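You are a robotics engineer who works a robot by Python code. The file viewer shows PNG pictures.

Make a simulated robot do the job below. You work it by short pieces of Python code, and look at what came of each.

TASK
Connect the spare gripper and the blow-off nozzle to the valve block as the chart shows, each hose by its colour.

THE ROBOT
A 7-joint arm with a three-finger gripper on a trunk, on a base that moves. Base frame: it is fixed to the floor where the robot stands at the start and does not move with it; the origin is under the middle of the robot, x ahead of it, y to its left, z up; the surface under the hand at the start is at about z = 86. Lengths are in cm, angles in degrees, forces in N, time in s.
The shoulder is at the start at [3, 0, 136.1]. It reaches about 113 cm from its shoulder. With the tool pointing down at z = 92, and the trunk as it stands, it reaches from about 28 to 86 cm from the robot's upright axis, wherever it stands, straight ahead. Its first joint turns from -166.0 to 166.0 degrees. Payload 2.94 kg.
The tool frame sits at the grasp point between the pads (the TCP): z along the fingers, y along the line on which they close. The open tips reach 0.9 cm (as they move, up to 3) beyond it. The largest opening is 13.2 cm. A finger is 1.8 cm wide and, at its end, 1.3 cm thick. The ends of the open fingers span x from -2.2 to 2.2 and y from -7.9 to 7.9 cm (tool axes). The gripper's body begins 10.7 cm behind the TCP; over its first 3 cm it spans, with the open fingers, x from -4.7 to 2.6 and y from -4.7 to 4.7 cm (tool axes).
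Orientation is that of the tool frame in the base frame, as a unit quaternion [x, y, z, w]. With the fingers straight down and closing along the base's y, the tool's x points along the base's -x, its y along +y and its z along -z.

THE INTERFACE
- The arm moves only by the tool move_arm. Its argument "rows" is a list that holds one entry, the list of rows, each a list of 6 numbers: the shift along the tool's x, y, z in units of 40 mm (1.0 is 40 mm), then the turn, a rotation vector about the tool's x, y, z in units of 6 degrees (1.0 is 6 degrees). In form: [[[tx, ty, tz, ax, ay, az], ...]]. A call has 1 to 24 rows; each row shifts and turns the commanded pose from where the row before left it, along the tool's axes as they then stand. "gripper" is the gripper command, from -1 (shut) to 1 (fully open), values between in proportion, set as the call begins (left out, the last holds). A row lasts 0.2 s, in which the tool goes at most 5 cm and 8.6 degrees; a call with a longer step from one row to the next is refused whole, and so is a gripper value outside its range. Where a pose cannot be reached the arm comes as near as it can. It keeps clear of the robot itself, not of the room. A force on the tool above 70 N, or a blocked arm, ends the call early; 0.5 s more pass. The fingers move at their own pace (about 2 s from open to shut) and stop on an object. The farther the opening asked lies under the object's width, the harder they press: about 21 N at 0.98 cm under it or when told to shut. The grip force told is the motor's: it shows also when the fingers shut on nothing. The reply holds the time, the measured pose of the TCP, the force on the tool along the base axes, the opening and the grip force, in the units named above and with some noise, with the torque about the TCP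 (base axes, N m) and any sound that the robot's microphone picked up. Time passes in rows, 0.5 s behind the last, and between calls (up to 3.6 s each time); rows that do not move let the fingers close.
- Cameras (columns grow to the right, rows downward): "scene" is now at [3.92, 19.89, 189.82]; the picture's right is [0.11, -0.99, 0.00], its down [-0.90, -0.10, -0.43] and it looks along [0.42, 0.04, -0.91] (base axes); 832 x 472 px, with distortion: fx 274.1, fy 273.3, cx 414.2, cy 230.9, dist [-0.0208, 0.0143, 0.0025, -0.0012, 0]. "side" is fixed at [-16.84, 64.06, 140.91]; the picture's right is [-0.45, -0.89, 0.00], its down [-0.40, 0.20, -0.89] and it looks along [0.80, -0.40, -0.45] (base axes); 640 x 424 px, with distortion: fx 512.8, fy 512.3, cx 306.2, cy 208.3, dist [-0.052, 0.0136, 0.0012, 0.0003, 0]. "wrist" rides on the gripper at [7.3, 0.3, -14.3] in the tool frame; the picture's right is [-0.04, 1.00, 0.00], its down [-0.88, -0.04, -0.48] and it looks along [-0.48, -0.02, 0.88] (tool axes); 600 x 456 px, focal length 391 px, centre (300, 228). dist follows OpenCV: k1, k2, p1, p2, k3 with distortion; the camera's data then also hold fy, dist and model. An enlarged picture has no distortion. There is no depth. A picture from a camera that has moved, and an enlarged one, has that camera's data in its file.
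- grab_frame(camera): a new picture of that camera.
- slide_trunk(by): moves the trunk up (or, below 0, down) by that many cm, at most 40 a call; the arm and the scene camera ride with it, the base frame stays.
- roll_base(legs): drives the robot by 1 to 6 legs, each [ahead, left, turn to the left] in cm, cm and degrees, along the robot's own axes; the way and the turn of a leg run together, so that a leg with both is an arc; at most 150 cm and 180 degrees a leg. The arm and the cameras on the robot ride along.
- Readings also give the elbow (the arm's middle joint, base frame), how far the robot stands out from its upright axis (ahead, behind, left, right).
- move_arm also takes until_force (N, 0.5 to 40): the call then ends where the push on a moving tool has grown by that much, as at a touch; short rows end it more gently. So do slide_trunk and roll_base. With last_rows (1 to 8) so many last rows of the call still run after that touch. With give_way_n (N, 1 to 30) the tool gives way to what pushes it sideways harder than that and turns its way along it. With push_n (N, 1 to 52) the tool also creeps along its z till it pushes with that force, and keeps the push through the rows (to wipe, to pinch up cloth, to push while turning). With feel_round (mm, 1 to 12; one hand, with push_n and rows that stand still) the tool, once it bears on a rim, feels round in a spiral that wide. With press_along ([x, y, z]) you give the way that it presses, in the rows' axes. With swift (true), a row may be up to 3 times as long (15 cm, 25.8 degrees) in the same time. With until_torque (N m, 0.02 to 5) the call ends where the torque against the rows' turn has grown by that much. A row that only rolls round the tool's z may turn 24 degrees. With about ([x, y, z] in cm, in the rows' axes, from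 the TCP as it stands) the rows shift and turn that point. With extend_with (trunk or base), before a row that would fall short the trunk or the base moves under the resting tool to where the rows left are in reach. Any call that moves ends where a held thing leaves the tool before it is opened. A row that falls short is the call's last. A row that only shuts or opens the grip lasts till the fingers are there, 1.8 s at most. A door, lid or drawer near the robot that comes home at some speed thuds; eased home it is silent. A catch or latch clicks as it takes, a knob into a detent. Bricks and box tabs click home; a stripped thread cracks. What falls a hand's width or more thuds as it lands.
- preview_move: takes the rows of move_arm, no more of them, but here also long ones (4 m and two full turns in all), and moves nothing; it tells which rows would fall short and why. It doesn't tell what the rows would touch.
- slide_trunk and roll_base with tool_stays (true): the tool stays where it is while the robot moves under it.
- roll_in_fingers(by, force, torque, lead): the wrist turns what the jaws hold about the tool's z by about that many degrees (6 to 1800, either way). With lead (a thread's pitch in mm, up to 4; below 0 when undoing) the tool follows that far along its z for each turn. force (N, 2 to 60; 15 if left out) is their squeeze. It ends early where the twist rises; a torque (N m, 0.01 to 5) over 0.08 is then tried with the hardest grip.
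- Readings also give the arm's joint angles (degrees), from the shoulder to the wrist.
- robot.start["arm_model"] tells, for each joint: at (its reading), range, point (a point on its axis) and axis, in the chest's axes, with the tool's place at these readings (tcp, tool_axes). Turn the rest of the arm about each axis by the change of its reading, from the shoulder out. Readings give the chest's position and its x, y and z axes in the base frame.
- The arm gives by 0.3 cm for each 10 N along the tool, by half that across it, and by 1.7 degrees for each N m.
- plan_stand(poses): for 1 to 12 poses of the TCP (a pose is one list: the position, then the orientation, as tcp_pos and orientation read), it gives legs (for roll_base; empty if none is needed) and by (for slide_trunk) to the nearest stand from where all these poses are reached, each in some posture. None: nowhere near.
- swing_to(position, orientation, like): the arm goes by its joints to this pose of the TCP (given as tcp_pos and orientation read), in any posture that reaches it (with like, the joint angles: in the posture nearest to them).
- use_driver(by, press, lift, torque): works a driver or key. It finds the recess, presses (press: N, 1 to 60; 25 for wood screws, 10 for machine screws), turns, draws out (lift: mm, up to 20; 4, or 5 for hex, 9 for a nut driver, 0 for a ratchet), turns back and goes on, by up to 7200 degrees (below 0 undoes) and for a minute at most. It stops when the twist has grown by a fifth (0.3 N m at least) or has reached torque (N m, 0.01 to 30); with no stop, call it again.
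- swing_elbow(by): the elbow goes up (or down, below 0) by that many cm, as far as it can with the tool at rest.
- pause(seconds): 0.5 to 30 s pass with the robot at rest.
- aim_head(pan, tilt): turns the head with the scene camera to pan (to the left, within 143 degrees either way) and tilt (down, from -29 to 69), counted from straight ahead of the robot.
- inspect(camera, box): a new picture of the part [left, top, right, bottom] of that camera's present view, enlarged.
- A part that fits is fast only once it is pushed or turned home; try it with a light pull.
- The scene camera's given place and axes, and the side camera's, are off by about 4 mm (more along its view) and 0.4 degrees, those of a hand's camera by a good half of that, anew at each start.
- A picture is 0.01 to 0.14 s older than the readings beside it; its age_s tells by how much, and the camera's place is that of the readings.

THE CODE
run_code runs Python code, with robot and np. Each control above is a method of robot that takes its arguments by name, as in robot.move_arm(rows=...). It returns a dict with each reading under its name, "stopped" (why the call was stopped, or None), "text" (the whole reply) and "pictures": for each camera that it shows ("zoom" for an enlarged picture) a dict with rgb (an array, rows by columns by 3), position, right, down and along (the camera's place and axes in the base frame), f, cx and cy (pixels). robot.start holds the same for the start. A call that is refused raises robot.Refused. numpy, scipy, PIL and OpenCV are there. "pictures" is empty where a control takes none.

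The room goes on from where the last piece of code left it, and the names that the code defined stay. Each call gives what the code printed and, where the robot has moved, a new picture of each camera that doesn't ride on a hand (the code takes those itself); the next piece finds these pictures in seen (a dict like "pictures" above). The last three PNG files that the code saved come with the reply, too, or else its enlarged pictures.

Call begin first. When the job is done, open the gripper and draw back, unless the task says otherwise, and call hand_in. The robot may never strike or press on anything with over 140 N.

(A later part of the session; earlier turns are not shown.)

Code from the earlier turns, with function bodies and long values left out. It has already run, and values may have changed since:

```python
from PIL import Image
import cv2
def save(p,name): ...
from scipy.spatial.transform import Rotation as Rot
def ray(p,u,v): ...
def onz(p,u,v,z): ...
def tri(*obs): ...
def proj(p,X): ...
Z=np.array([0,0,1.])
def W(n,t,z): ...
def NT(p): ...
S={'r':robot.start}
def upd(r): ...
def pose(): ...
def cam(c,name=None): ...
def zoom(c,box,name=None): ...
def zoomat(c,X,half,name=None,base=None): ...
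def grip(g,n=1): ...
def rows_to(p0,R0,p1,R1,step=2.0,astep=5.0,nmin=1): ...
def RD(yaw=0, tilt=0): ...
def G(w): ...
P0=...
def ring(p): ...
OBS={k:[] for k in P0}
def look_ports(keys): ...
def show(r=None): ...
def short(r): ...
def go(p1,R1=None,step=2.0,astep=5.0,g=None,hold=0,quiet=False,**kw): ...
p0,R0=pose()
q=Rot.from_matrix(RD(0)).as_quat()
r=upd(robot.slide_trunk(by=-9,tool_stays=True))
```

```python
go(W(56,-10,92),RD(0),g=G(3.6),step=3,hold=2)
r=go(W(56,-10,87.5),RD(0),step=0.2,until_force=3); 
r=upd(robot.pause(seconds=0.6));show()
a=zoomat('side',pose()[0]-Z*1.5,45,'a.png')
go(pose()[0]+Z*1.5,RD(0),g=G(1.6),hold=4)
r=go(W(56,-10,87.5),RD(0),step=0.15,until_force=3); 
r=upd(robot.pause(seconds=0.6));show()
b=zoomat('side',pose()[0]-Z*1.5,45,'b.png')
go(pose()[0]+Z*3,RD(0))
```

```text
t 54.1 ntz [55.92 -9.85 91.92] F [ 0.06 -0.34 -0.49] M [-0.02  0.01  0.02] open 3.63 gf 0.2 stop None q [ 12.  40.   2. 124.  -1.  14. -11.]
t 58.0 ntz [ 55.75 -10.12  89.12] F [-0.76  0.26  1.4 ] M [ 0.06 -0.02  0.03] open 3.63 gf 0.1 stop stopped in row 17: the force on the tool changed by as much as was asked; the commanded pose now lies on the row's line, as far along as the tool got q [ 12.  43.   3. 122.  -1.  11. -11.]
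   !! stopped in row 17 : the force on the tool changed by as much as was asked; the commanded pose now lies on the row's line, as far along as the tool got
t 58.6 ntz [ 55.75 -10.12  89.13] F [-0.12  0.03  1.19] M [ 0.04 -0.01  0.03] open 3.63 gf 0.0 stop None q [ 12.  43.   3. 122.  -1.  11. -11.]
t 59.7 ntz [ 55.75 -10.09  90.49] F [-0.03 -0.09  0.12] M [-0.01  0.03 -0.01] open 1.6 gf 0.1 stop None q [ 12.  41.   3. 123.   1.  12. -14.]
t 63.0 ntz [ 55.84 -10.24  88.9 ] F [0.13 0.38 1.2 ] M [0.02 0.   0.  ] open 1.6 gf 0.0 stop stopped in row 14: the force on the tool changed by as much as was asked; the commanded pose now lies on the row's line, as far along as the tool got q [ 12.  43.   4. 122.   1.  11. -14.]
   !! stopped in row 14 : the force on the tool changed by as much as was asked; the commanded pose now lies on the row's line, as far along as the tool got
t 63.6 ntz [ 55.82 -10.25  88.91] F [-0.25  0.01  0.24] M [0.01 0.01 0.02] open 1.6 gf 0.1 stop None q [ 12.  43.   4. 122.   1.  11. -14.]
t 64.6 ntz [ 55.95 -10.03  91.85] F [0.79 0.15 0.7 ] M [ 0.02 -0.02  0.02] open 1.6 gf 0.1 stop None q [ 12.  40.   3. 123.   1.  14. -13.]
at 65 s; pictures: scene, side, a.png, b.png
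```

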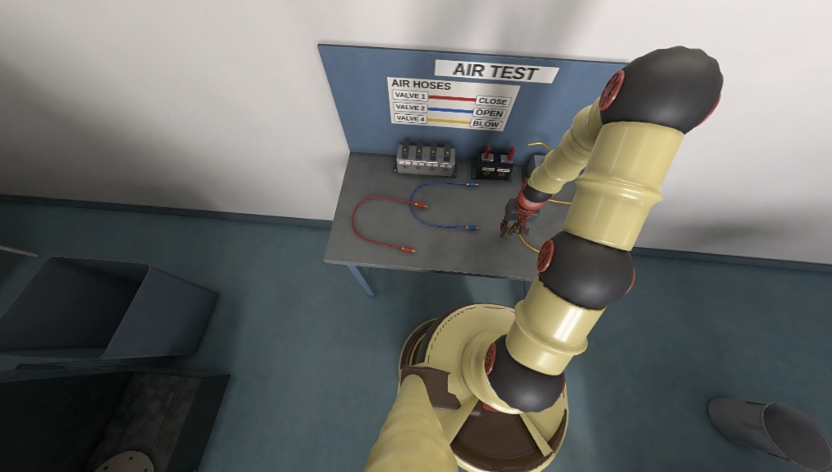

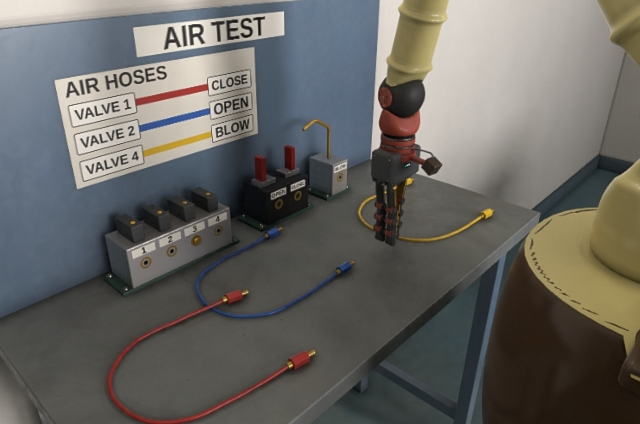

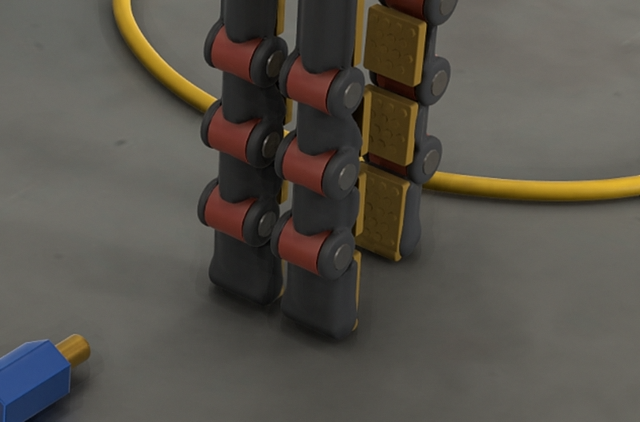

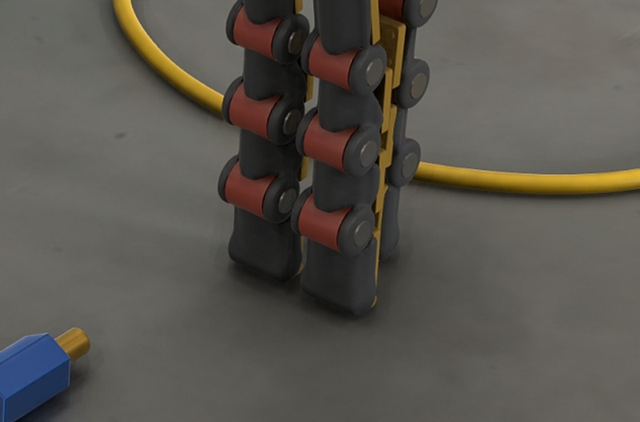

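```python
go(W(62,-8,100),RD(0),g=1,quiet=True)
r=upd(robot.slide_trunk(by=-10,tool_stays=True));show();print(r['trunk travel left (down, up)'])
go(W(70,-28,100),RD(40),step=3,hold=3); look_ports(['blow'])
go(W(70,-17,100),RD(-45),hold=3); look_ports(['blow'])
go(W(70,2,100),RD(-50),hold=3); look_ports(['open','close'])
go(W(70,-14,100),RD(50),hold=3); look_ports(['open','close'])
go(W(70,12,100),RD(50),hold=3); look_ports(['v1','v2','v4'])
go(W(70,22,100),RD(40),hold=3); look_ports(['v1','v2'])
go(W(70,36,100),RD(-45),hold=3); look_ports(['v1','v2','v4'])
from scipy.optimize import least_squares
keys=list(OBS)
def corr(p,Rt,x):
    q=dict(p);dR=Rt@Rot.from_rotvec(np.radians(x[3:6])).as_matrix()@Rt.T
    q['position']=np.array(p['position'])+Rt@x[:3]
    for k in ['right','down','along']: q[k]=dR@np.array(p[k])
    return q
def res(x):
    out=[]
    for i,k in enumerate(keys):
        X=x[6+3*i:9+3*i]
        for z,u,v,e,(pt,Rt) in OBS[k]:
            o,d=ray(corr(z,Rt,x),u,v); w=X-o; out+=list((w-d*(w@d))/0.07)
    return np.array(out+list(x[:3]/0.25)+list(x[3:6]/0.25))
s=least_squares(res,np.concatenate([np.zeros(6)]+[P0[k] for k in keys]))
CX=s.x[:6];sd=np.sqrt(np.diag(np.linalg.inv(s.jac.T@s.jac)))
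print('cam',CX,sd[:6],'rms',np.sqrt(np.mean(s.fun[:-6]**2)*1.5)*0.07)
PORT={k:s.x[6+3*i:9+3*i] for i,k in enumerate(keys)}
for i,k in enumerate(keys): print(k,NT(PORT[k]),sd[6+3*i:9+3*i],len(OBS[k]))
save(cam('wrist'),'a.png')
```

```text
t 68.5 ntz [ 62.09  -8.18 100.12] F [-0.08  0.67  0.4 ] M [-0.    0.02 -0.02] open 13.15 gf 0.2 stop None q [  9.  27.  -5. 118.   0.  40.  -9.]
[-23.6, 30.4]
t 71.8 ntz [ 69.98 -27.95  99.98] F [ 0.05 -0.26  0.16] M [0.   0.   0.02] open 13.15 gf 0.0 stop None q [ 25.  42.  -7.  95.   0.  50. -65.]
blow [339.59 241.66] [105.31 180.91]
t 76.9 ntz [ 70.01 -16.9   99.95] F [ 0.01 -0.01  0.19] M [ 0.   -0.02  0.01] open 13.15 gf 0.0 stop None q [ 16.  36.  -3. 100.  -0.  47.  29.]
blow [301.69 229.73] [ 95.37 178.44]
t 80.4 ntz [69.98  1.95 99.96] F [-0.12  0.14 -0.02] M [ 0.02 -0.05  0.01] open 13.15 gf 0.0 stop None q [ -2.  32.  -1. 103.   0.  45.  52.]
open [277.37 249.2 ] [ 98.35 185.55]
close [287.64 248.58] [ 82.44 175.62]
t 86.0 ntz [ 69.98 -13.84  99.94] F [ 0.18 -0.33  0.11] M [-0.03  0.01  0.  ] open 13.15 gf 0.0 stop None q [ 13.  33.   1.  99.  -0.  46. -62.]
open [318.86 219.15] [ 84.72 173.61]
close [319.65 223.53] [ 99.44 182.25]
t 90.0 ntz [ 69.97  11.87 100.31] F [ 0.02  0.2  -0.02] M [ 0.01 -0.01  0.01] open 13.15 gf 0.1 stop None q [-11.  31.   3.  99.   0.  47. -39.]
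v1 [332.54 238.69] [ 65.69 168.4 ]
v2 [331.75 241.8 ] [ 77.04 170.67]
v4 [331.55 245.67] [102.42 186.73]
t 91.8 ntz [ 70.08  21.77 100.03] F [ 0.35  0.27 -0.12] M [ 0.   -0.02  0.02] open 13.15 gf 0.1 stop None q [-20.  34.   3.  94.  -0.  48. -20.]
v1 [325.88 228.72] [ 93.28 177.16]
v2 [325.88 233.88] [105.1  183.61]
t 95.9 ntz [69.88 36.07 99.98] F [-0.09  0.04  0.42] M [-0.02  0.01 -0.03] open 13.15 gf 0.2 stop None q [-31.  41.   2.  82.   0.  55.  76.]
v1 [284.46 245.89] [ 95.43 181.28]
v2 [290.77 248.97] [ 81.78 174.  ]
v4 [292.61 252.81] [ 59.38 168.24]
cam [ 0.13 -0.02 -0.21  0.14  0.18  0.17] [0.08 0.1  0.11 0.18 0.16 0.13] rms 0.0475602789633111
v1 [80.45 30.49 91.15] [0.06 0.05 0.12] 5
v2 [80.5  24.97 91.18] [0.05 0.04 0.12] 7
v4 [80.66 13.93 91.18] [0.06 0.04 0.12] 6
open [80.89 -2.88 91.02] [0.06 0.05 0.13] 6
close [80.95 -8.88 91.07] [0.06 0.04 0.12] 7
blow [ 81.08 -23.82  91.17] [0.06 0.04 0.12] 6
at 96 s; pictures: scene, side, a.png
```

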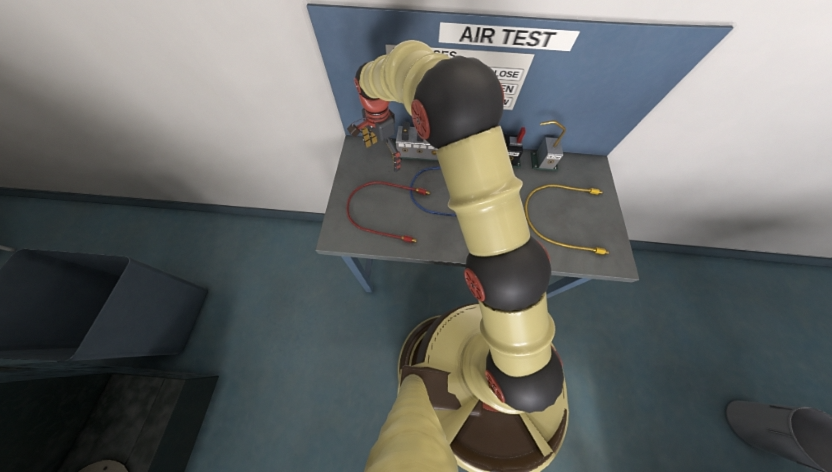

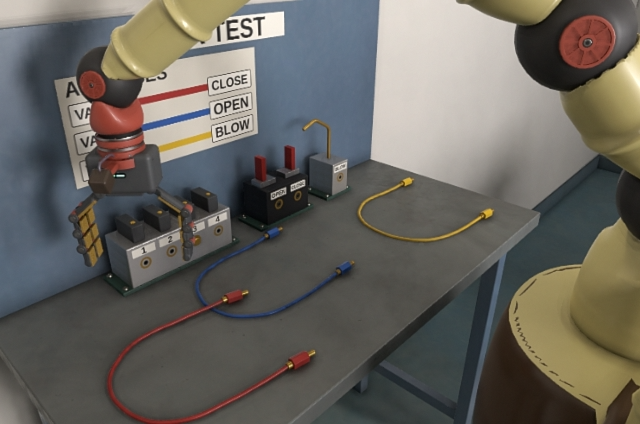

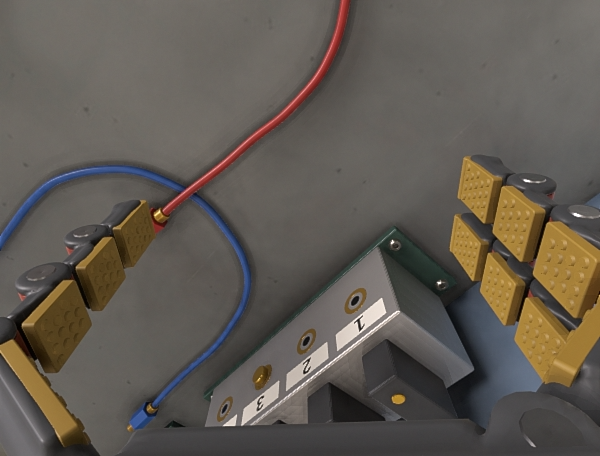

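```python
TH=np.radians(19.96)
N=np.array([np.cos(TH),np.sin(TH),0]);T=np.array([-np.sin(TH),np.cos(TH),0])
for k in keys: print(k,NT(PORT[k]))
TAB=86.15
def wcam(name=None):
    p=corr(cam('wrist',name),pose()[1],CX); return p
def wzoom(X,half=50,name=None):
    return corr(zoomat('wrist',X,half,name,base=wcam()),pose()[1],CX)
go(W(65.5,21,96),RD(-90),g=G(5),hold=3)
z1=wzoom(W(65.6,21,87),55,'b.png'); wcam('a.png')
```

```text
v1 [80.8  29.56 91.15]
v2 [80.78 24.04 91.18]
v4 [80.82 13.   91.18]
open [80.85 -3.81 91.02]
close [80.84 -9.81 91.07]
blow [ 80.8  -24.75  91.17]
t 98.4 ntz [65.62 21.16 95.93] F [-0.39 -0.14 -0.09] M [-0.04 -0.01  0.02] open 4.95 gf 0.0 stop None q [-22.  30.  10. 100.   0.  40. 110.]
at 98 s; pictures: scene, side, b.png, a.png
```

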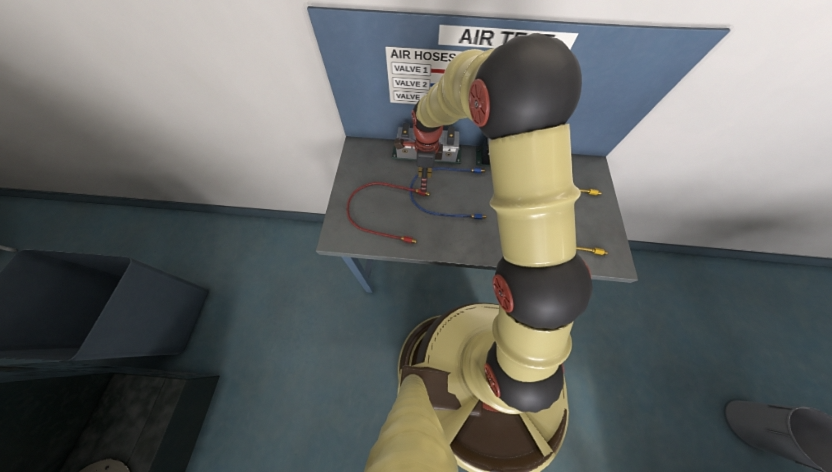

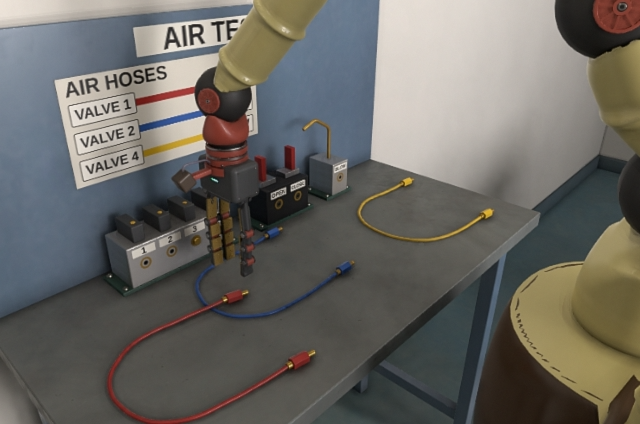

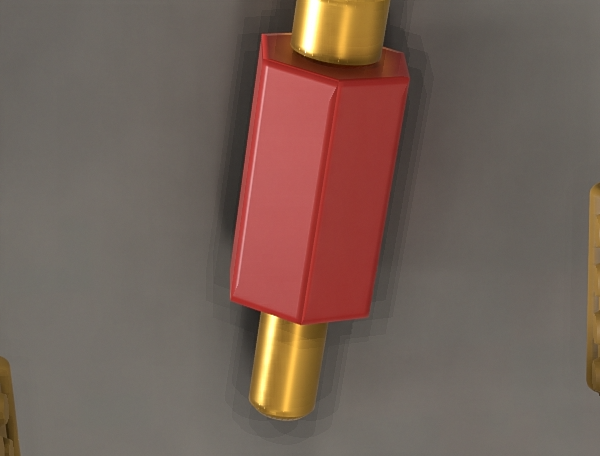

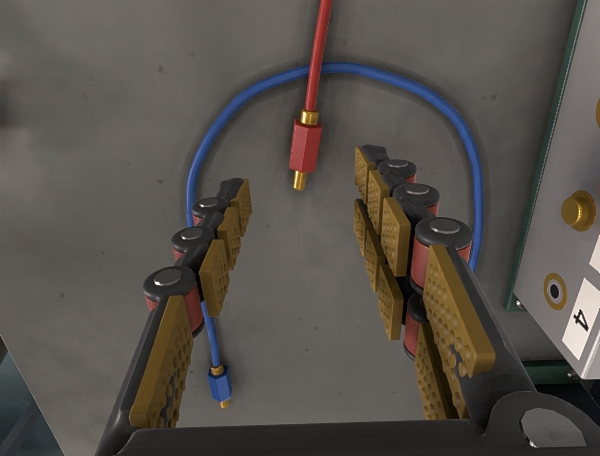

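```python
from scipy.optimize import minimize
DIM=dict(L=2.8,R=0.92,SL=1.5,SR=0.4,FL=0.75,FR=0.5)
def projN(p,X):
    d=X-np.array(p['position']);z=d@p['along']
    return np.column_stack([p['cx']+p['f']*(d@p['right'])/z,p['cy']+p['f']*(d@p['down'])/z])
def parts(c,yaw,roll,pitch=0,D=None):
    # c: centre of the hex's front face; yaw from N (deg)
    D=D or DIM
    y=np.radians(yaw);pt=np.radians(pitch)
    a=(np.cos(y)*N+np.sin(y)*T)*np.cos(pt)+Z*np.sin(pt);b=np.cross(Z,a);b/=np.linalg.norm(b);u=np.cross(a,b)
    def rg(s,r,n,o=0):
        an=np.radians(o)+np.arange(n)*2*np.pi/n
        return c+a*s+r*(np.outer(np.cos(an),b)+np.outer(np.sin(an),u))
    return [np.vstack([rg(0,D['R'],6,roll),rg(-D['L'],D['R'],6,roll)]),
            np.vstack([rg(0,D['SR'],16),rg(D['SL']-0.15,D['SR'],16),rg(D['SL'],D['SR']*0.65,16)]),
            np.vstack([rg(-D['L'],D['FR'],16),rg(-D['L']-D['FL'],D['FR'],16)]),
            np.vstack([rg(-D['L'],0.3,12),rg(-D['L']-D['FL']-0.6,0.3,12)])]
def render(p,ps):
    m=np.zeros(p['rgb'].shape[:2],np.uint8)
    for P in ps:
        h=cv2.convexHull((projN(p,P)*16).astype(np.int32)); cv2.fillConvexPoly(m,h,255,cv2.LINE_AA,4)
    return m/255.
def satmask(p):
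    hsv=cv2.cvtColor(cv2.GaussianBlur(p['rgb'],(3,3),0),cv2.COLOR_RGB2HSV)
    m=((hsv[...,1]>75)&(hsv[...,2]>45)).astype(np.uint8)
    m=cv2.morphologyEx(m,cv2.MORPH_CLOSE,np.ones((7,7)))
    return m.astype(float)
def overlay(p,ps,name=None):
    im=p['rgb'].copy()
    for i,P in enumerate(ps[:3]):
        q=projN(p,P)
        cv2.polylines(im,[cv2.convexHull((q*16).astype(np.int32))],True,(0,255,0),1,cv2.LINE_AA,4)
        if i==0:
            for x in q: cv2.circle(im,(int(round(x[0])),int(round(x[1]))),2,(0,255,255),-1)
    if name: Image.fromarray(im).save(name)
    return im
go(W(65.5,24,93),RD(-50),g=G(9),hold=3)
z2=wzoom(W(65.9,21,87),65)
ms=[satmask(z1),satmask(z2)]
def cost(x):
    D=dict(DIM,L=x[6],R=x[7],SL=x[8])
    ps=parts(W(*x[:3]),x[3]*10,x[4]*30,x[5]*10,D)
    return sum(np.sum(render(p,ps)*(1-2*m)) for p,m in zip([z1,z2],ms))
c0=NT(onz(z1,300,280,87));print(c0)
s=minimize(cost,[c0[0],c0[1],87.05,-9.5,1,0,2.8,0.92,1.5],method='Powell',options=dict(direc=np.eye(9)*0.1,xtol=1e-2,ftol=1e-4))
s=minimize(cost,s.x,method='Nelder-Mead',options=dict(initial_simplex=np.vstack([s.x,s.x+np.eye(9)*0.08]),maxfev=1500))
x=s.x;print(x)
ps=parts(W(*x[:3]),x[3]*10,x[4]*30,x[5]*10,dict(DIM,L=x[6],R=x[7],SL=x[8]))
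Image.fromarray(np.hstack([overlay(z1,ps),overlay(z2,ps)])).save('a.png')
```

```text
t 100.9 ntz [65.35 23.93 92.86] F [ 0.12 -0.03  0.1 ] M [ 0.    0.01 -0.02] open 8.96 gf 0.0 stop None q [-24.  33.  11.  98.   0.  38.  73.]
[65.57 20.4  87.  ]
[ 65.55  20.27  87.03 -10.11   1.12  -0.15   2.87   0.95   1.51]
at 101 s; pictures: scene, side, a.png
```

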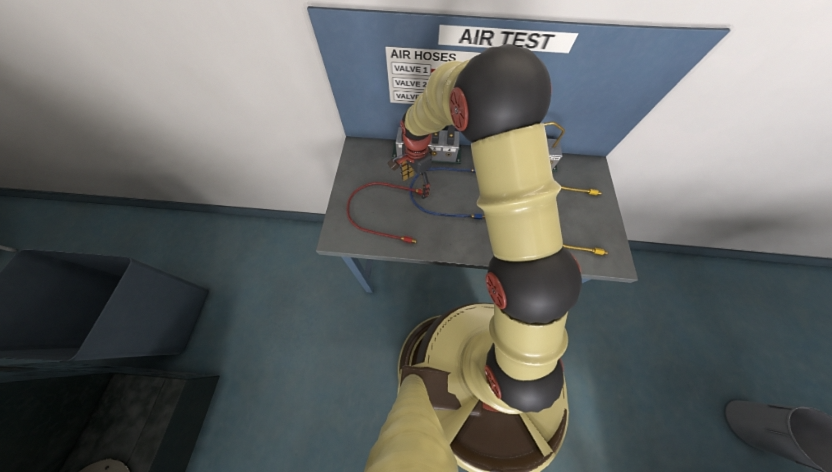

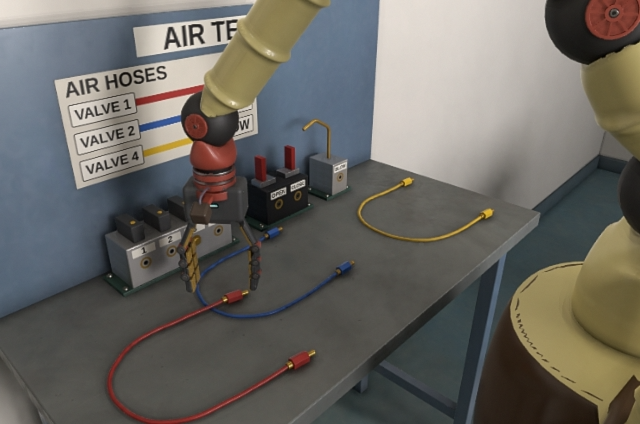

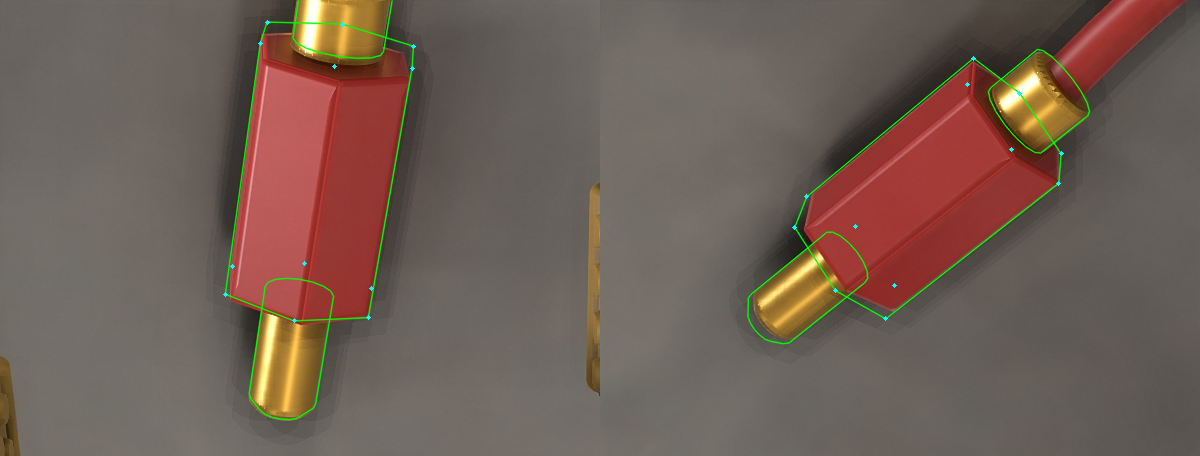

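```python
DIM.update(L=2.8,R=0.92,SL=1.5,FL=0.7)
def axis(yaw): y=np.radians(yaw); return np.cos(y)*N+np.sin(y)*T
def fitplug(p,c0,yaw0,name=None,zc=None):
    m=satmask(p)
    def mk(x):
        roll=x[3]*30
        h=zc if zc is not None else TAB+DIM['R']*np.max(np.abs(np.sin(np.radians(roll+np.arange(6)*60))))
        return W(x[0],x[1],h),x[2]*10,roll
    def cost(x): return np.sum(render(p,parts(*mk(x)))*(1-2*m))
    best=None
    for r0 in (0,1):
        x0=np.array([c0[0],c0[1],yaw0/10,r0])
        s=minimize(cost,x0,method='Nelder-Mead',options=dict(initial_simplex=np.vstack([x0,x0+np.diag([.3,.3,.5,.4])]),maxfev=400,xatol=2e-3,fatol=1))
        if best is None or s.fun<best.fun: best=s
    c,yaw,roll=mk(best.x); ps=parts(c,yaw,roll)
    print('plug front',NT(c),'yaw %.1f roll %.0f fit %.2f'%(yaw,roll,-best.fun/render(p,ps).sum()))
    overlay(p,ps,name); return c,yaw
BACK=2.35
c,yaw=fitplug(z1,[65.55,20.3],-101)
tp=c-axis(yaw)*BACK; tp[2]=91.5
go(tp,RD(yaw),g=G(3.6),hold=3)
z=wzoom(c-axis(yaw)*1.0,70); c,yaw=fitplug(z,NT(c),yaw,'a.png')
tp=c-axis(yaw)*BACK; tp[2]=89.3
go(tp,RD(yaw),step=0.4,until_force=5,hold=2)
z=wzoom(c-axis(yaw)*1.0,80); c,yaw=fitplug(z,NT(c),yaw,'b.png')
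p,R=pose();print('in tool',R.T@(c-p),R.T@axis(yaw))
zoomat('side',c,35,'c.png')
```

```text
plug front [65.53 20.25 87.07] yaw -101.1 roll 26 fit 0.97
t 103.8 ntz [65.9  22.47 91.6 ] F [-0.2  -0.16 -0.05] M [ 0.    0.   -0.01] open 3.62 gf 0.1 stop None q [-23.  34.  12.  96.  -0.  38. 124.]
plug front [65.55 20.33 87.07] yaw -100.6 roll 25 fit 0.96
t 105.6 ntz [66.18 22.58 89.19] F [-0.01 -0.3   0.1 ] M [-0.02  0.02  0.  ] open 3.62 gf 0.0 stop None q [-23.  36.  13.  96.   0.  35. 122.]
plug front [65.48 20.36 87.06] yaw -100.5 roll 24 fit 0.97
in tool [-2.32 -0.28  2.12] [-1.  0. -0.]
at 106 s; pictures: scene, side, a.png, b.png, c.png
```

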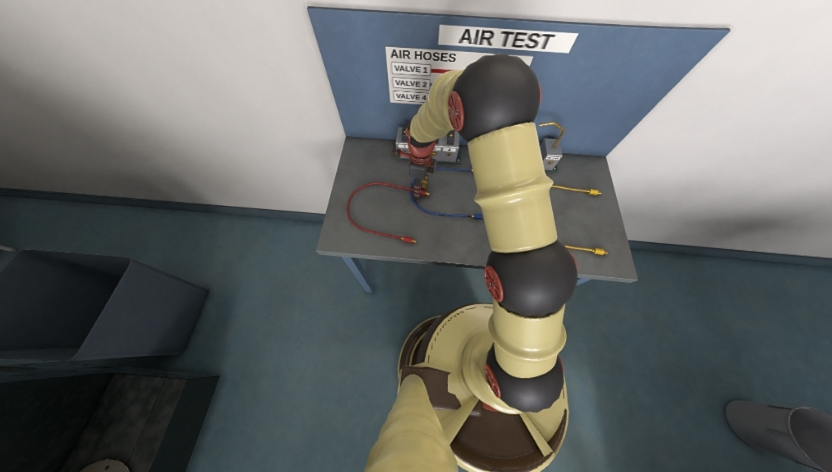

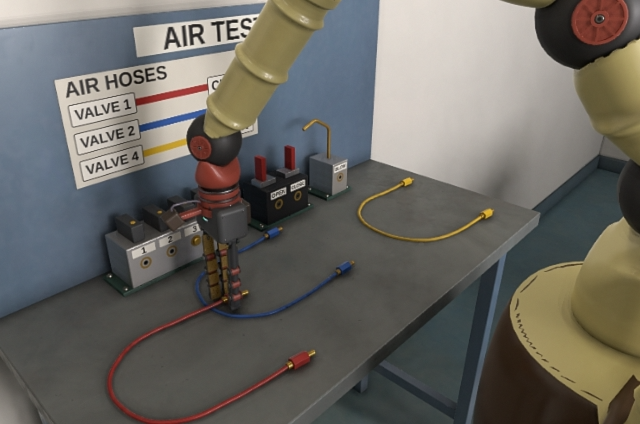

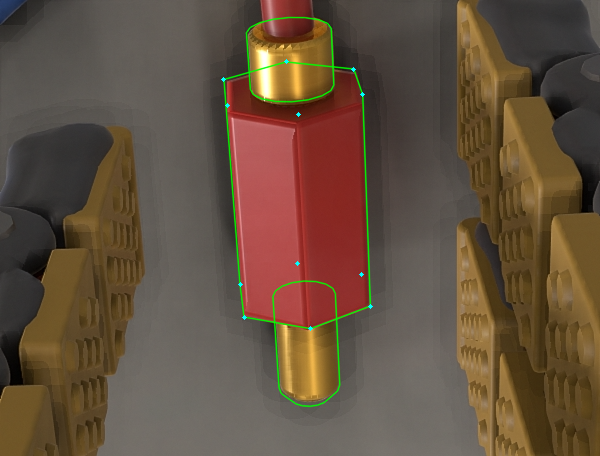

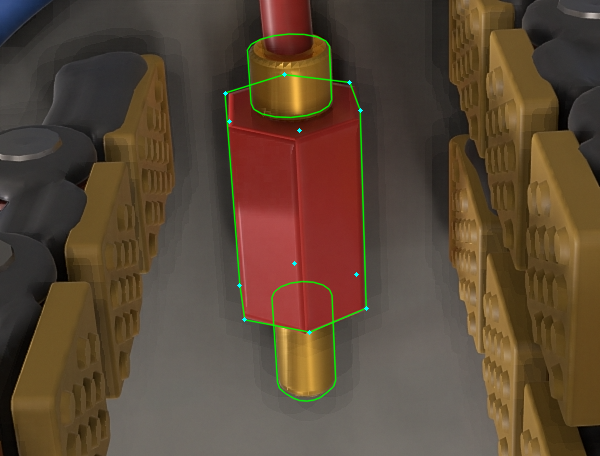

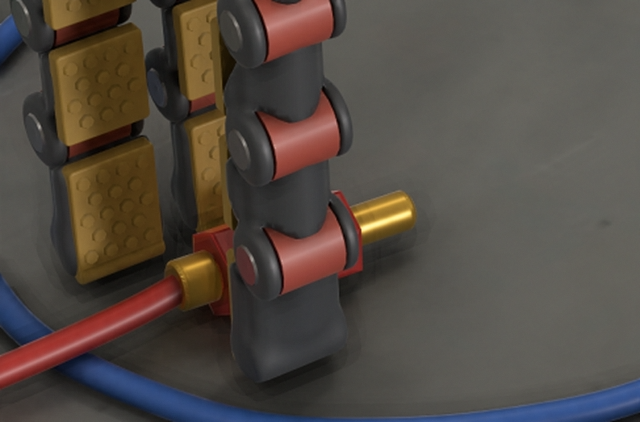

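```python
def rel(d=(0,0,0),a=(0,0,0),n=1,hold=0,**kw):
    row=[float(x) for x in list(np.array(d,float)/4/n)+list(np.array(a,float)/6/n)]
    r=upd(robot.move_arm(rows=[[row]*n+[[0]*6]*hold],**kw)); show(r); return r
rel((0,-0.2,0),hold=1)
grip(-1,4);show()
z=wzoom(c-axis(yaw)*1.0,80,'a.png')
zoomat('side',c,35,'c.png')
```

```text
t 106.1 ntz [65.99 22.67 89.39] F [-0.97  0.56 -0.8 ] M [-0.01  0.03  0.  ] open 3.62 gf 0.0 stop None q [-23.  35.  13.  96.   0.  35. 123.]
t 107.9 ntz [66.   22.66 89.41] F [-0.07 -0.13  0.  ] M [-0.01 -0.02 -0.01] open 1.81 gf 20.9 stop None q [-23.  35.  13.  96.   0.  35. 123.]
at 108 s; pictures: scene, side, a.png, c.png
```

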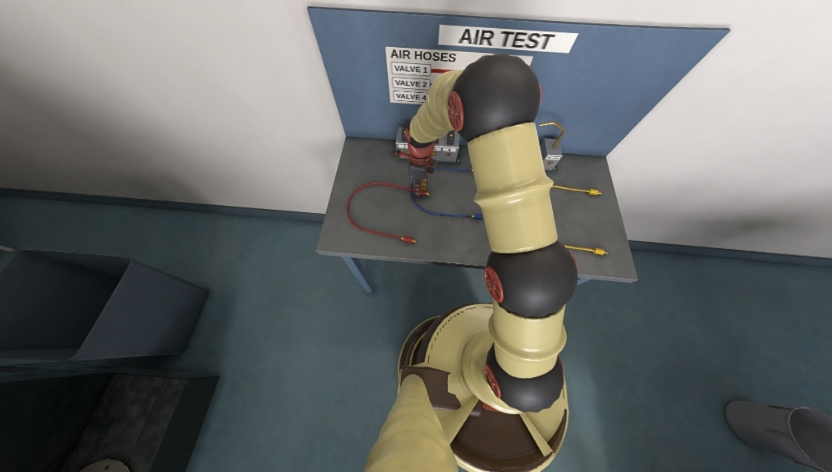

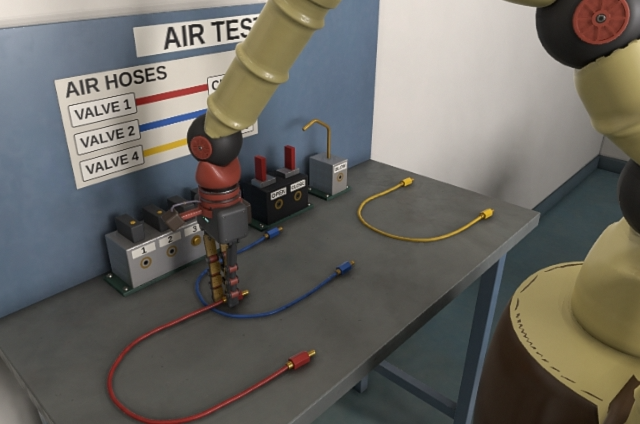

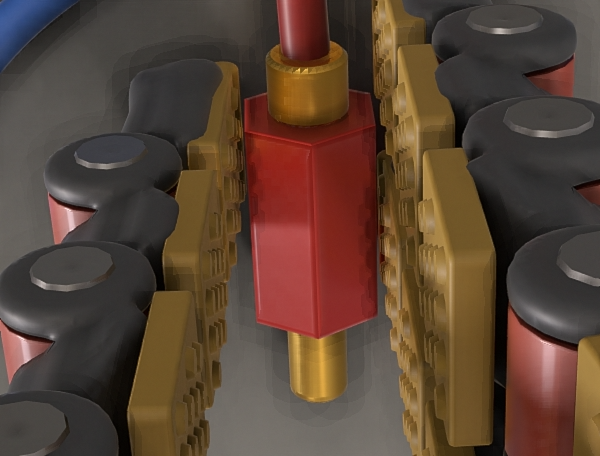

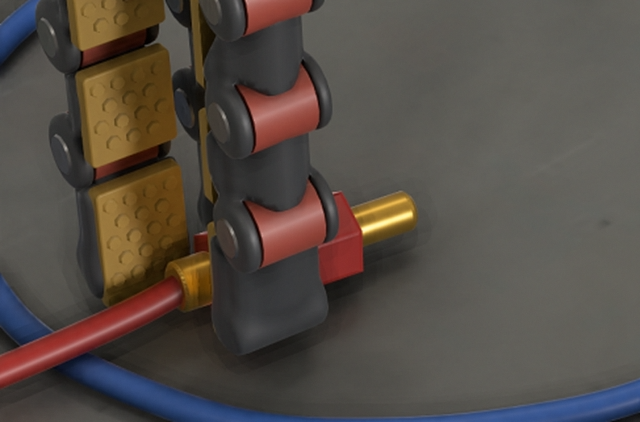

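```python
p,R=pose()
go(p+Z*4.2,R,step=0.8,hold=1)
zA=wzoom(pose()[0]+pose()[1]@np.array([-1.3,0,2.3]),80,'a.png')
go(W(70,26,93.6),RD(-50),step=1,astep=4)
go(W(74.5,29.56,93.5),RD(0),step=1,astep=4,hold=3)
zB=wzoom(pose()[0]+pose()[1]@np.array([-2.5,0,2.3]),100,'b.png')
zoomat('side',W(78,29.5,91),40,'c.png')
```

```text
t 109.7 ntz [65.89 22.72 93.45] F [-0.17  0.7  -0.2 ] M [0.02 0.02 0.01] open 1.81 gf 21.1 stop None q [-23.  32.  12.  96.   0.  40. 123.]
t 112.8 ntz [69.96 26.21 93.75] F [-0.23  0.83  0.3 ] M [-0.01  0.03 -0.03] open 1.81 gf 21.1 stop None q [-24.  37.  10.  88.   0.  45.  73.]
t 116.0 ntz [74.76 29.31 93.56] F [-0.07 -0.01 -0.79] M [ 0.   -0.02 -0.01] open 1.81 gf 20.9 stop None q [-26.  44.   8.  78.   0.  50.  25.]
at 117 s; pictures: scene, side, a.png, b.png, c.png
```

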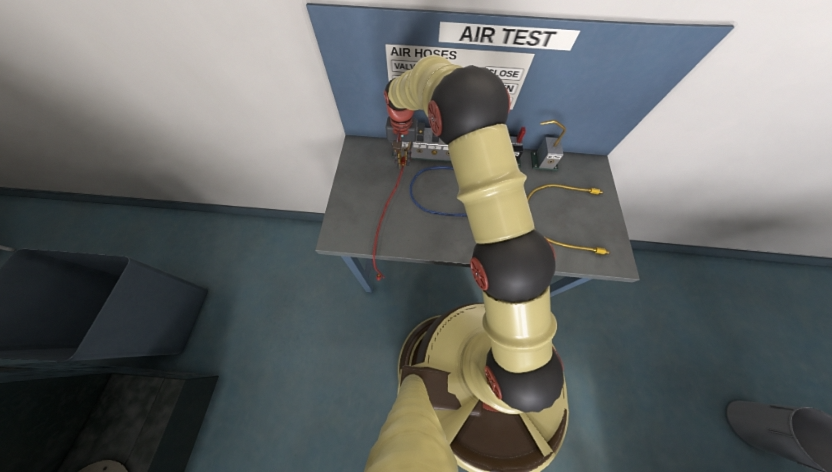

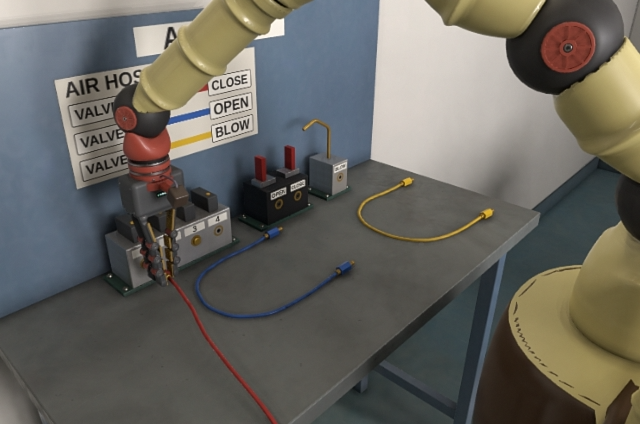

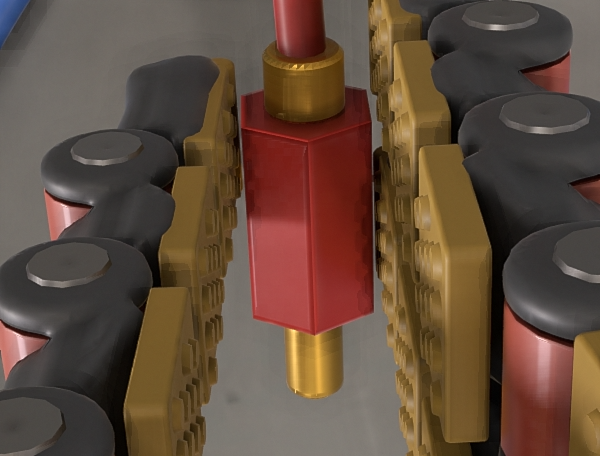

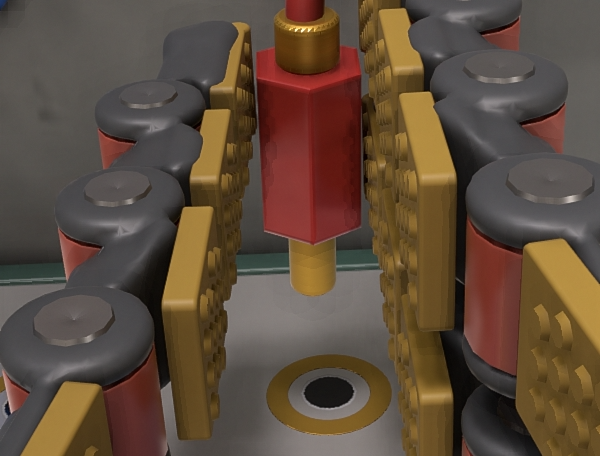

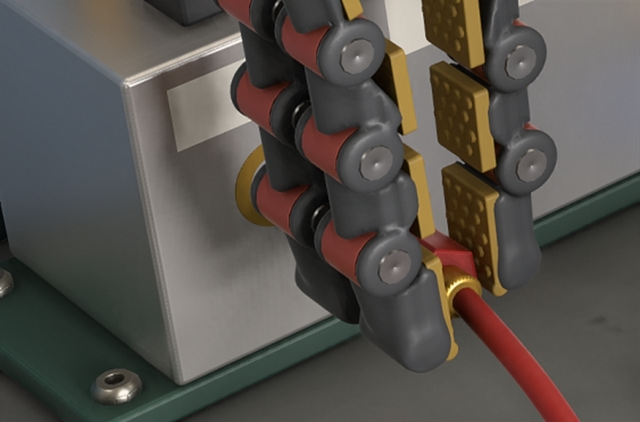

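```python
sA=zoom('scene',[300,150,540,300],'a.png')
sB=zoom('scene',[345,245,415,290],'b.png')
wcam('c.png')
```

```text
at 121 s; pictures: a.png, b.png, c.png
```

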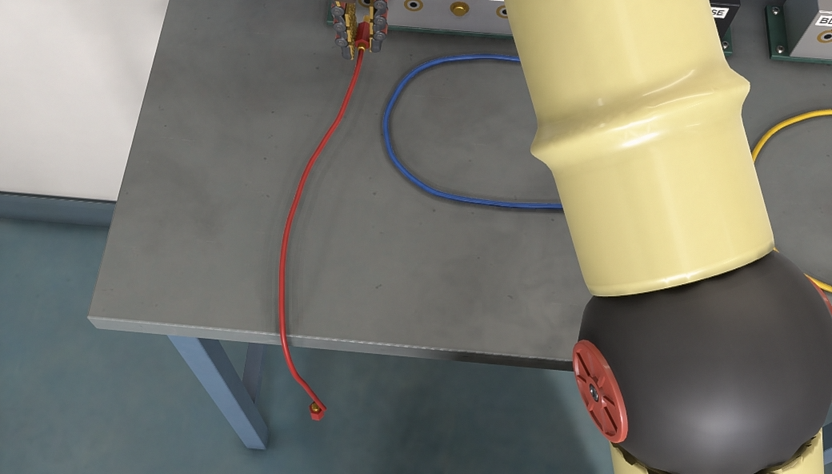

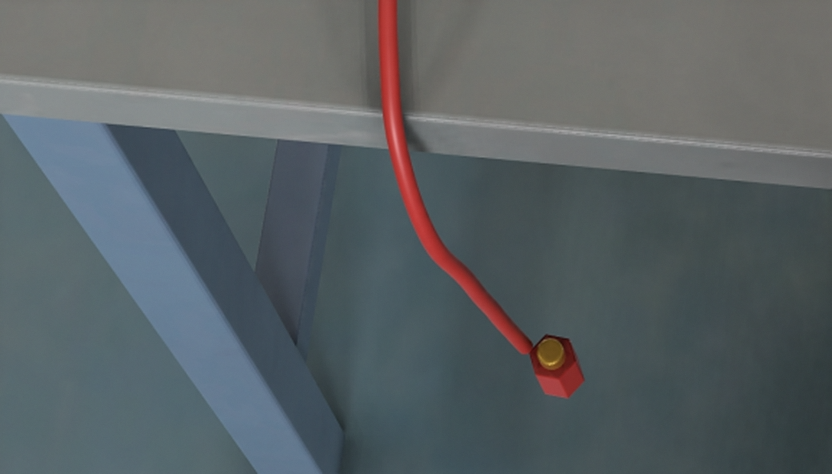

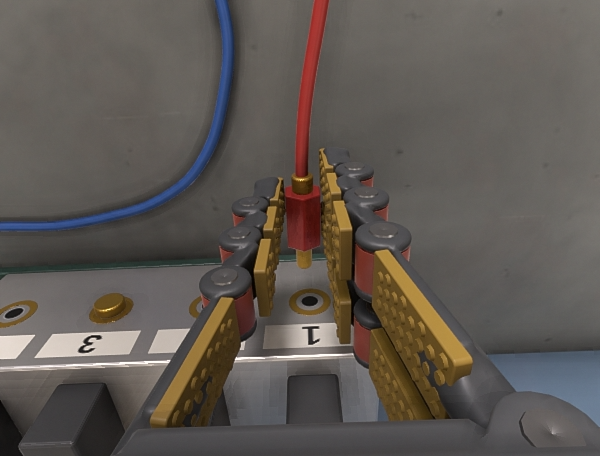

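```python
ims=[]
for i in range(4):
    upd(robot.pause(seconds=0.7))
    ims.append(cv2.resize(zoom('scene',[345,245,415,290])['rgb'],None,fx=0.7,fy=0.7))
Image.fromarray(np.vstack([np.hstack(ims[:2]),np.hstack(ims[2:])])).save('a.png')
show()
print(NT(onz(sA,90,317,TAB)),NT(onz(sA,570,360,TAB)),NT(onz(sA,283,335,TAB)))
```

```text
t 128.1 ntz [74.72 29.31 93.55] F [-0.36  0.32 -0.35] M [-0.01  0.    0.02] open 1.81 gf 21.0 stop None q [-26.  44.   8.  78.   0.  50.  25.]
[40.98 54.95 86.15] [40.78  4.47 86.15] [40.82 34.39 86.15]
at 128 s; pictures: scene, side, a.png
```

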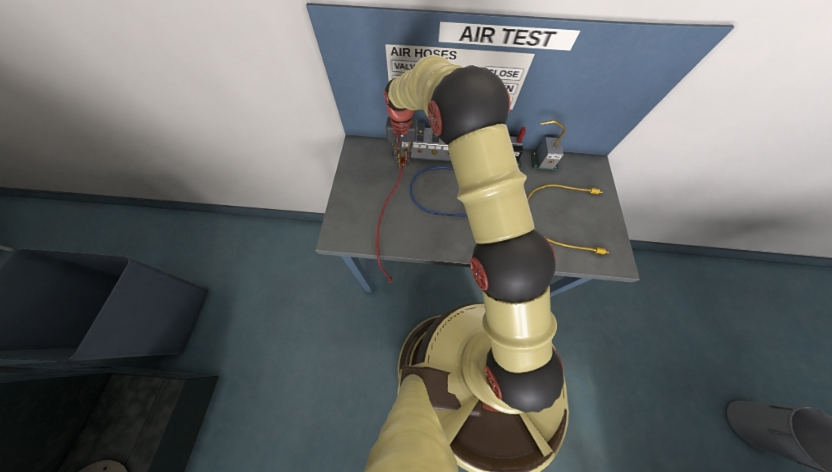

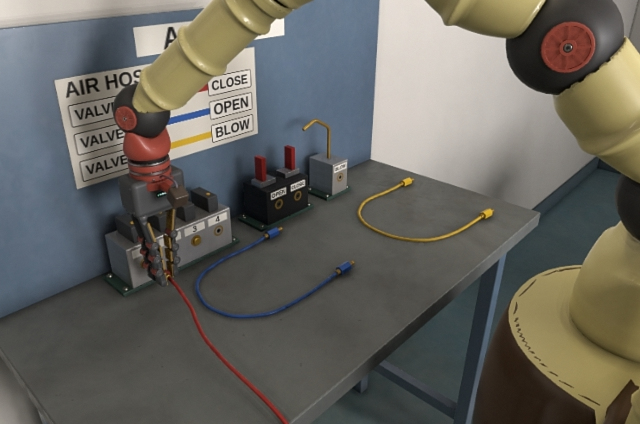

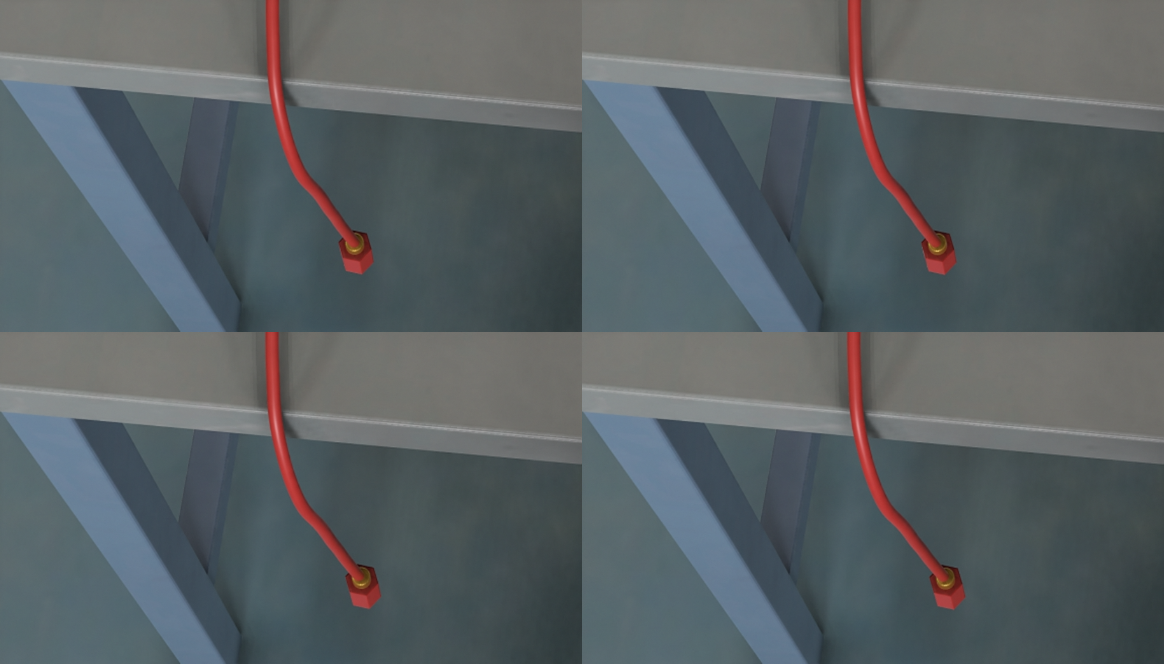

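```python
def toolparts(ct,yawt=0,pitch=0,roll=30):
    p,R=pose()
    a=R@np.array([-np.cos(np.radians(yawt))*np.cos(np.radians(pitch)),np.sin(np.radians(yawt))*np.cos(np.radians(pitch)),-np.sin(np.radians(pitch))])
    return parts(p+R@np.array(ct),np.degrees(np.arctan2(a@T,a@N)),roll,np.degrees(np.arcsin(a[2])))
def colmask(p,col):
    hsv=cv2.cvtColor(cv2.GaussianBlur(p['rgb'],(3,3),0),cv2.COLOR_RGB2HSV);h=hsv[...,0].astype(int)
    if col=='red': m=((h<6)|(h>170))&(hsv[...,1]>110)
    elif col=='blue': m=(h>98)&(h<125)&(hsv[...,1]>100)
    return cv2.morphologyEx(m.astype(np.uint8),cv2.MORPH_CLOSE,np.ones((5,5))).astype(float)
def portsee(z,k):
    e=ring(z)
    if e is None: return None
    o,d=ray(z,*e[0]); X=o+d*((PORT[k]-o)@N)/(d@N); return X
p,R=pose()
z=wzoom(p+R@np.array([-2.5,0,2.3]),100)
ps=toolparts([-2.32,-0.05,2.35]); im=overlay(z,ps)
u,v=projN(z,PORT['v1'][None])[0]; cv2.drawMarker(im,(int(u),int(v)),(0,255,0)); Image.fromarray(cv2.resize(im,None,fx=1.6,fy=1.6)).save('a.png')
print(R.T@N,R.T@Z)
z=wzoom(PORT['v1'],50); X=portsee(z,'v1'); print(None if X is None else NT(X))
```

```text
[-1.  0.  0.] [-0.  0. -1.]
[80.8  29.63 91.17]
at 128 s; pictures: a.png
```

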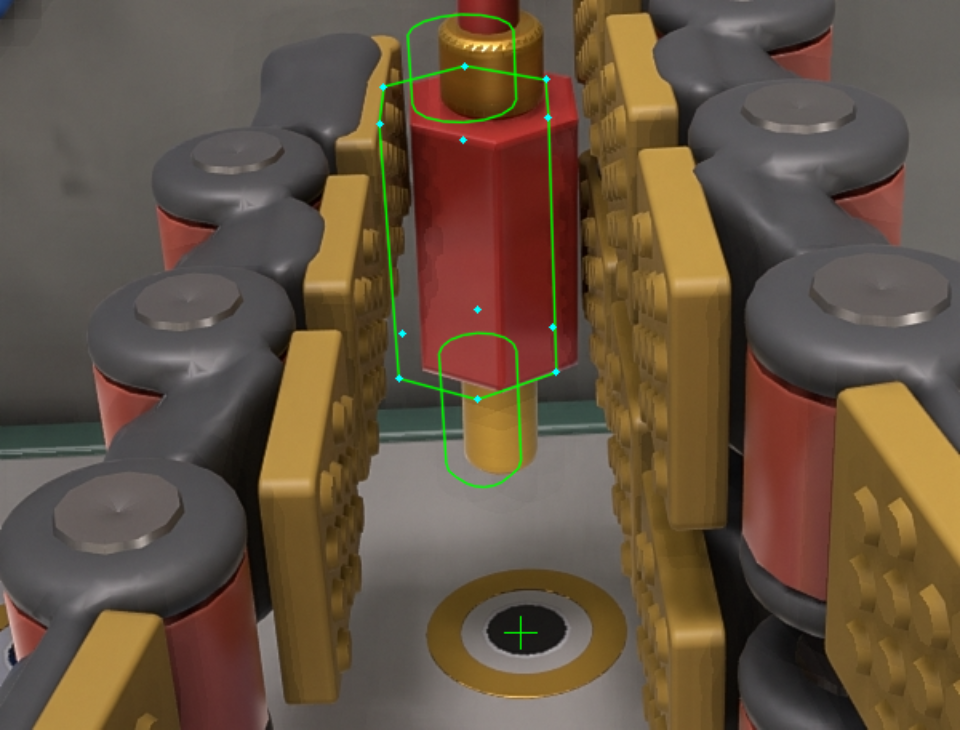

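```python
DIM.update(L=2.7,SL=1.45)
def fithand(z,col,x0,zt):
    m=colmask(z,col)
    def mk(x): return toolparts([x[0],x[1],zt],x[2]*10,0,x[3]*30)
    def cost(x):
        ps=mk(x); a=np.clip(render(z,[ps[0],ps[3]])-render(z,[ps[2]]),0,1)
        return np.sum(a*(1-2*m))
    x0=np.array(x0,float)
    s=minimize(cost,x0,method='Nelder-Mead',options=dict(initial_simplex=np.vstack([x0,x0+np.diag([.15,.15,.2,.2])]),maxfev=300,xatol=2e-3,fatol=1))
    return s.x,mk(s.x)
p,R=pose();z=wzoom(p+R@np.array([-2.,0,2.3]),90)
x,ps=fithand(z,'red',[-2.3,0.15,0,1],2.35);print(x)
H=dict(c=np.array([x[0],x[1],2.35]),yaw=x[2]*10,roll=x[3]*30)
def tip_tool():
    y=np.radians(H['yaw']); return H['c']+DIM['SL']*np.array([-np.cos(y),np.sin(y),0])
def tipnow():
    p,R=pose(); return p+R@tip_tool()
def before(k,gap,dt=0,dz=0,**kw):
    R=RD(-H['yaw']); return go(PORT[k]-N*gap+T*dt+Z*dz-R@tip_tool(),R,**kw)
def check(k,name='a.png'):
    p,R=pose();z=wzoom(p+R@np.array([-2.6,0,2.3]),80)
    im=overlay(z,toolparts(H['c'],H['yaw'],0,H['roll']))
    an=np.linspace(0,2*np.pi,40)
    for rr in (1.03,0.4):
        q=projN(z,PORT[k]+rr*(np.outer(np.cos(an),T)+np.outer(np.sin(an),Z)))
        cv2.polylines(im,[(q*16).astype(np.int32)],True,(0,255,255),1,cv2.LINE_AA,4)
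    Image.fromarray(np.hstack([z['rgb'],im])).save(name)
    print('tip - port',NT(tipnow()-PORT[k])); return z
before('v1',0.45,step=0.4,hold=3); check('v1')
zoomat('side',W(79,29.5,91),30,'c.png')
```

```text
[-2.2   0.19 -0.06  0.96]
t 130.0 ntz [76.45 29.41 93.45] F [-0.41 -0.07 -0.43] M [ 0.03 -0.01 -0.02] open 1.81 gf 21.4 stop None q [-25.  46.   7.  74.   0.  52.  23.]
tip - port [-0.7   0.07 -0.06]
at 131 s; pictures: scene, side, a.png, c.png
```

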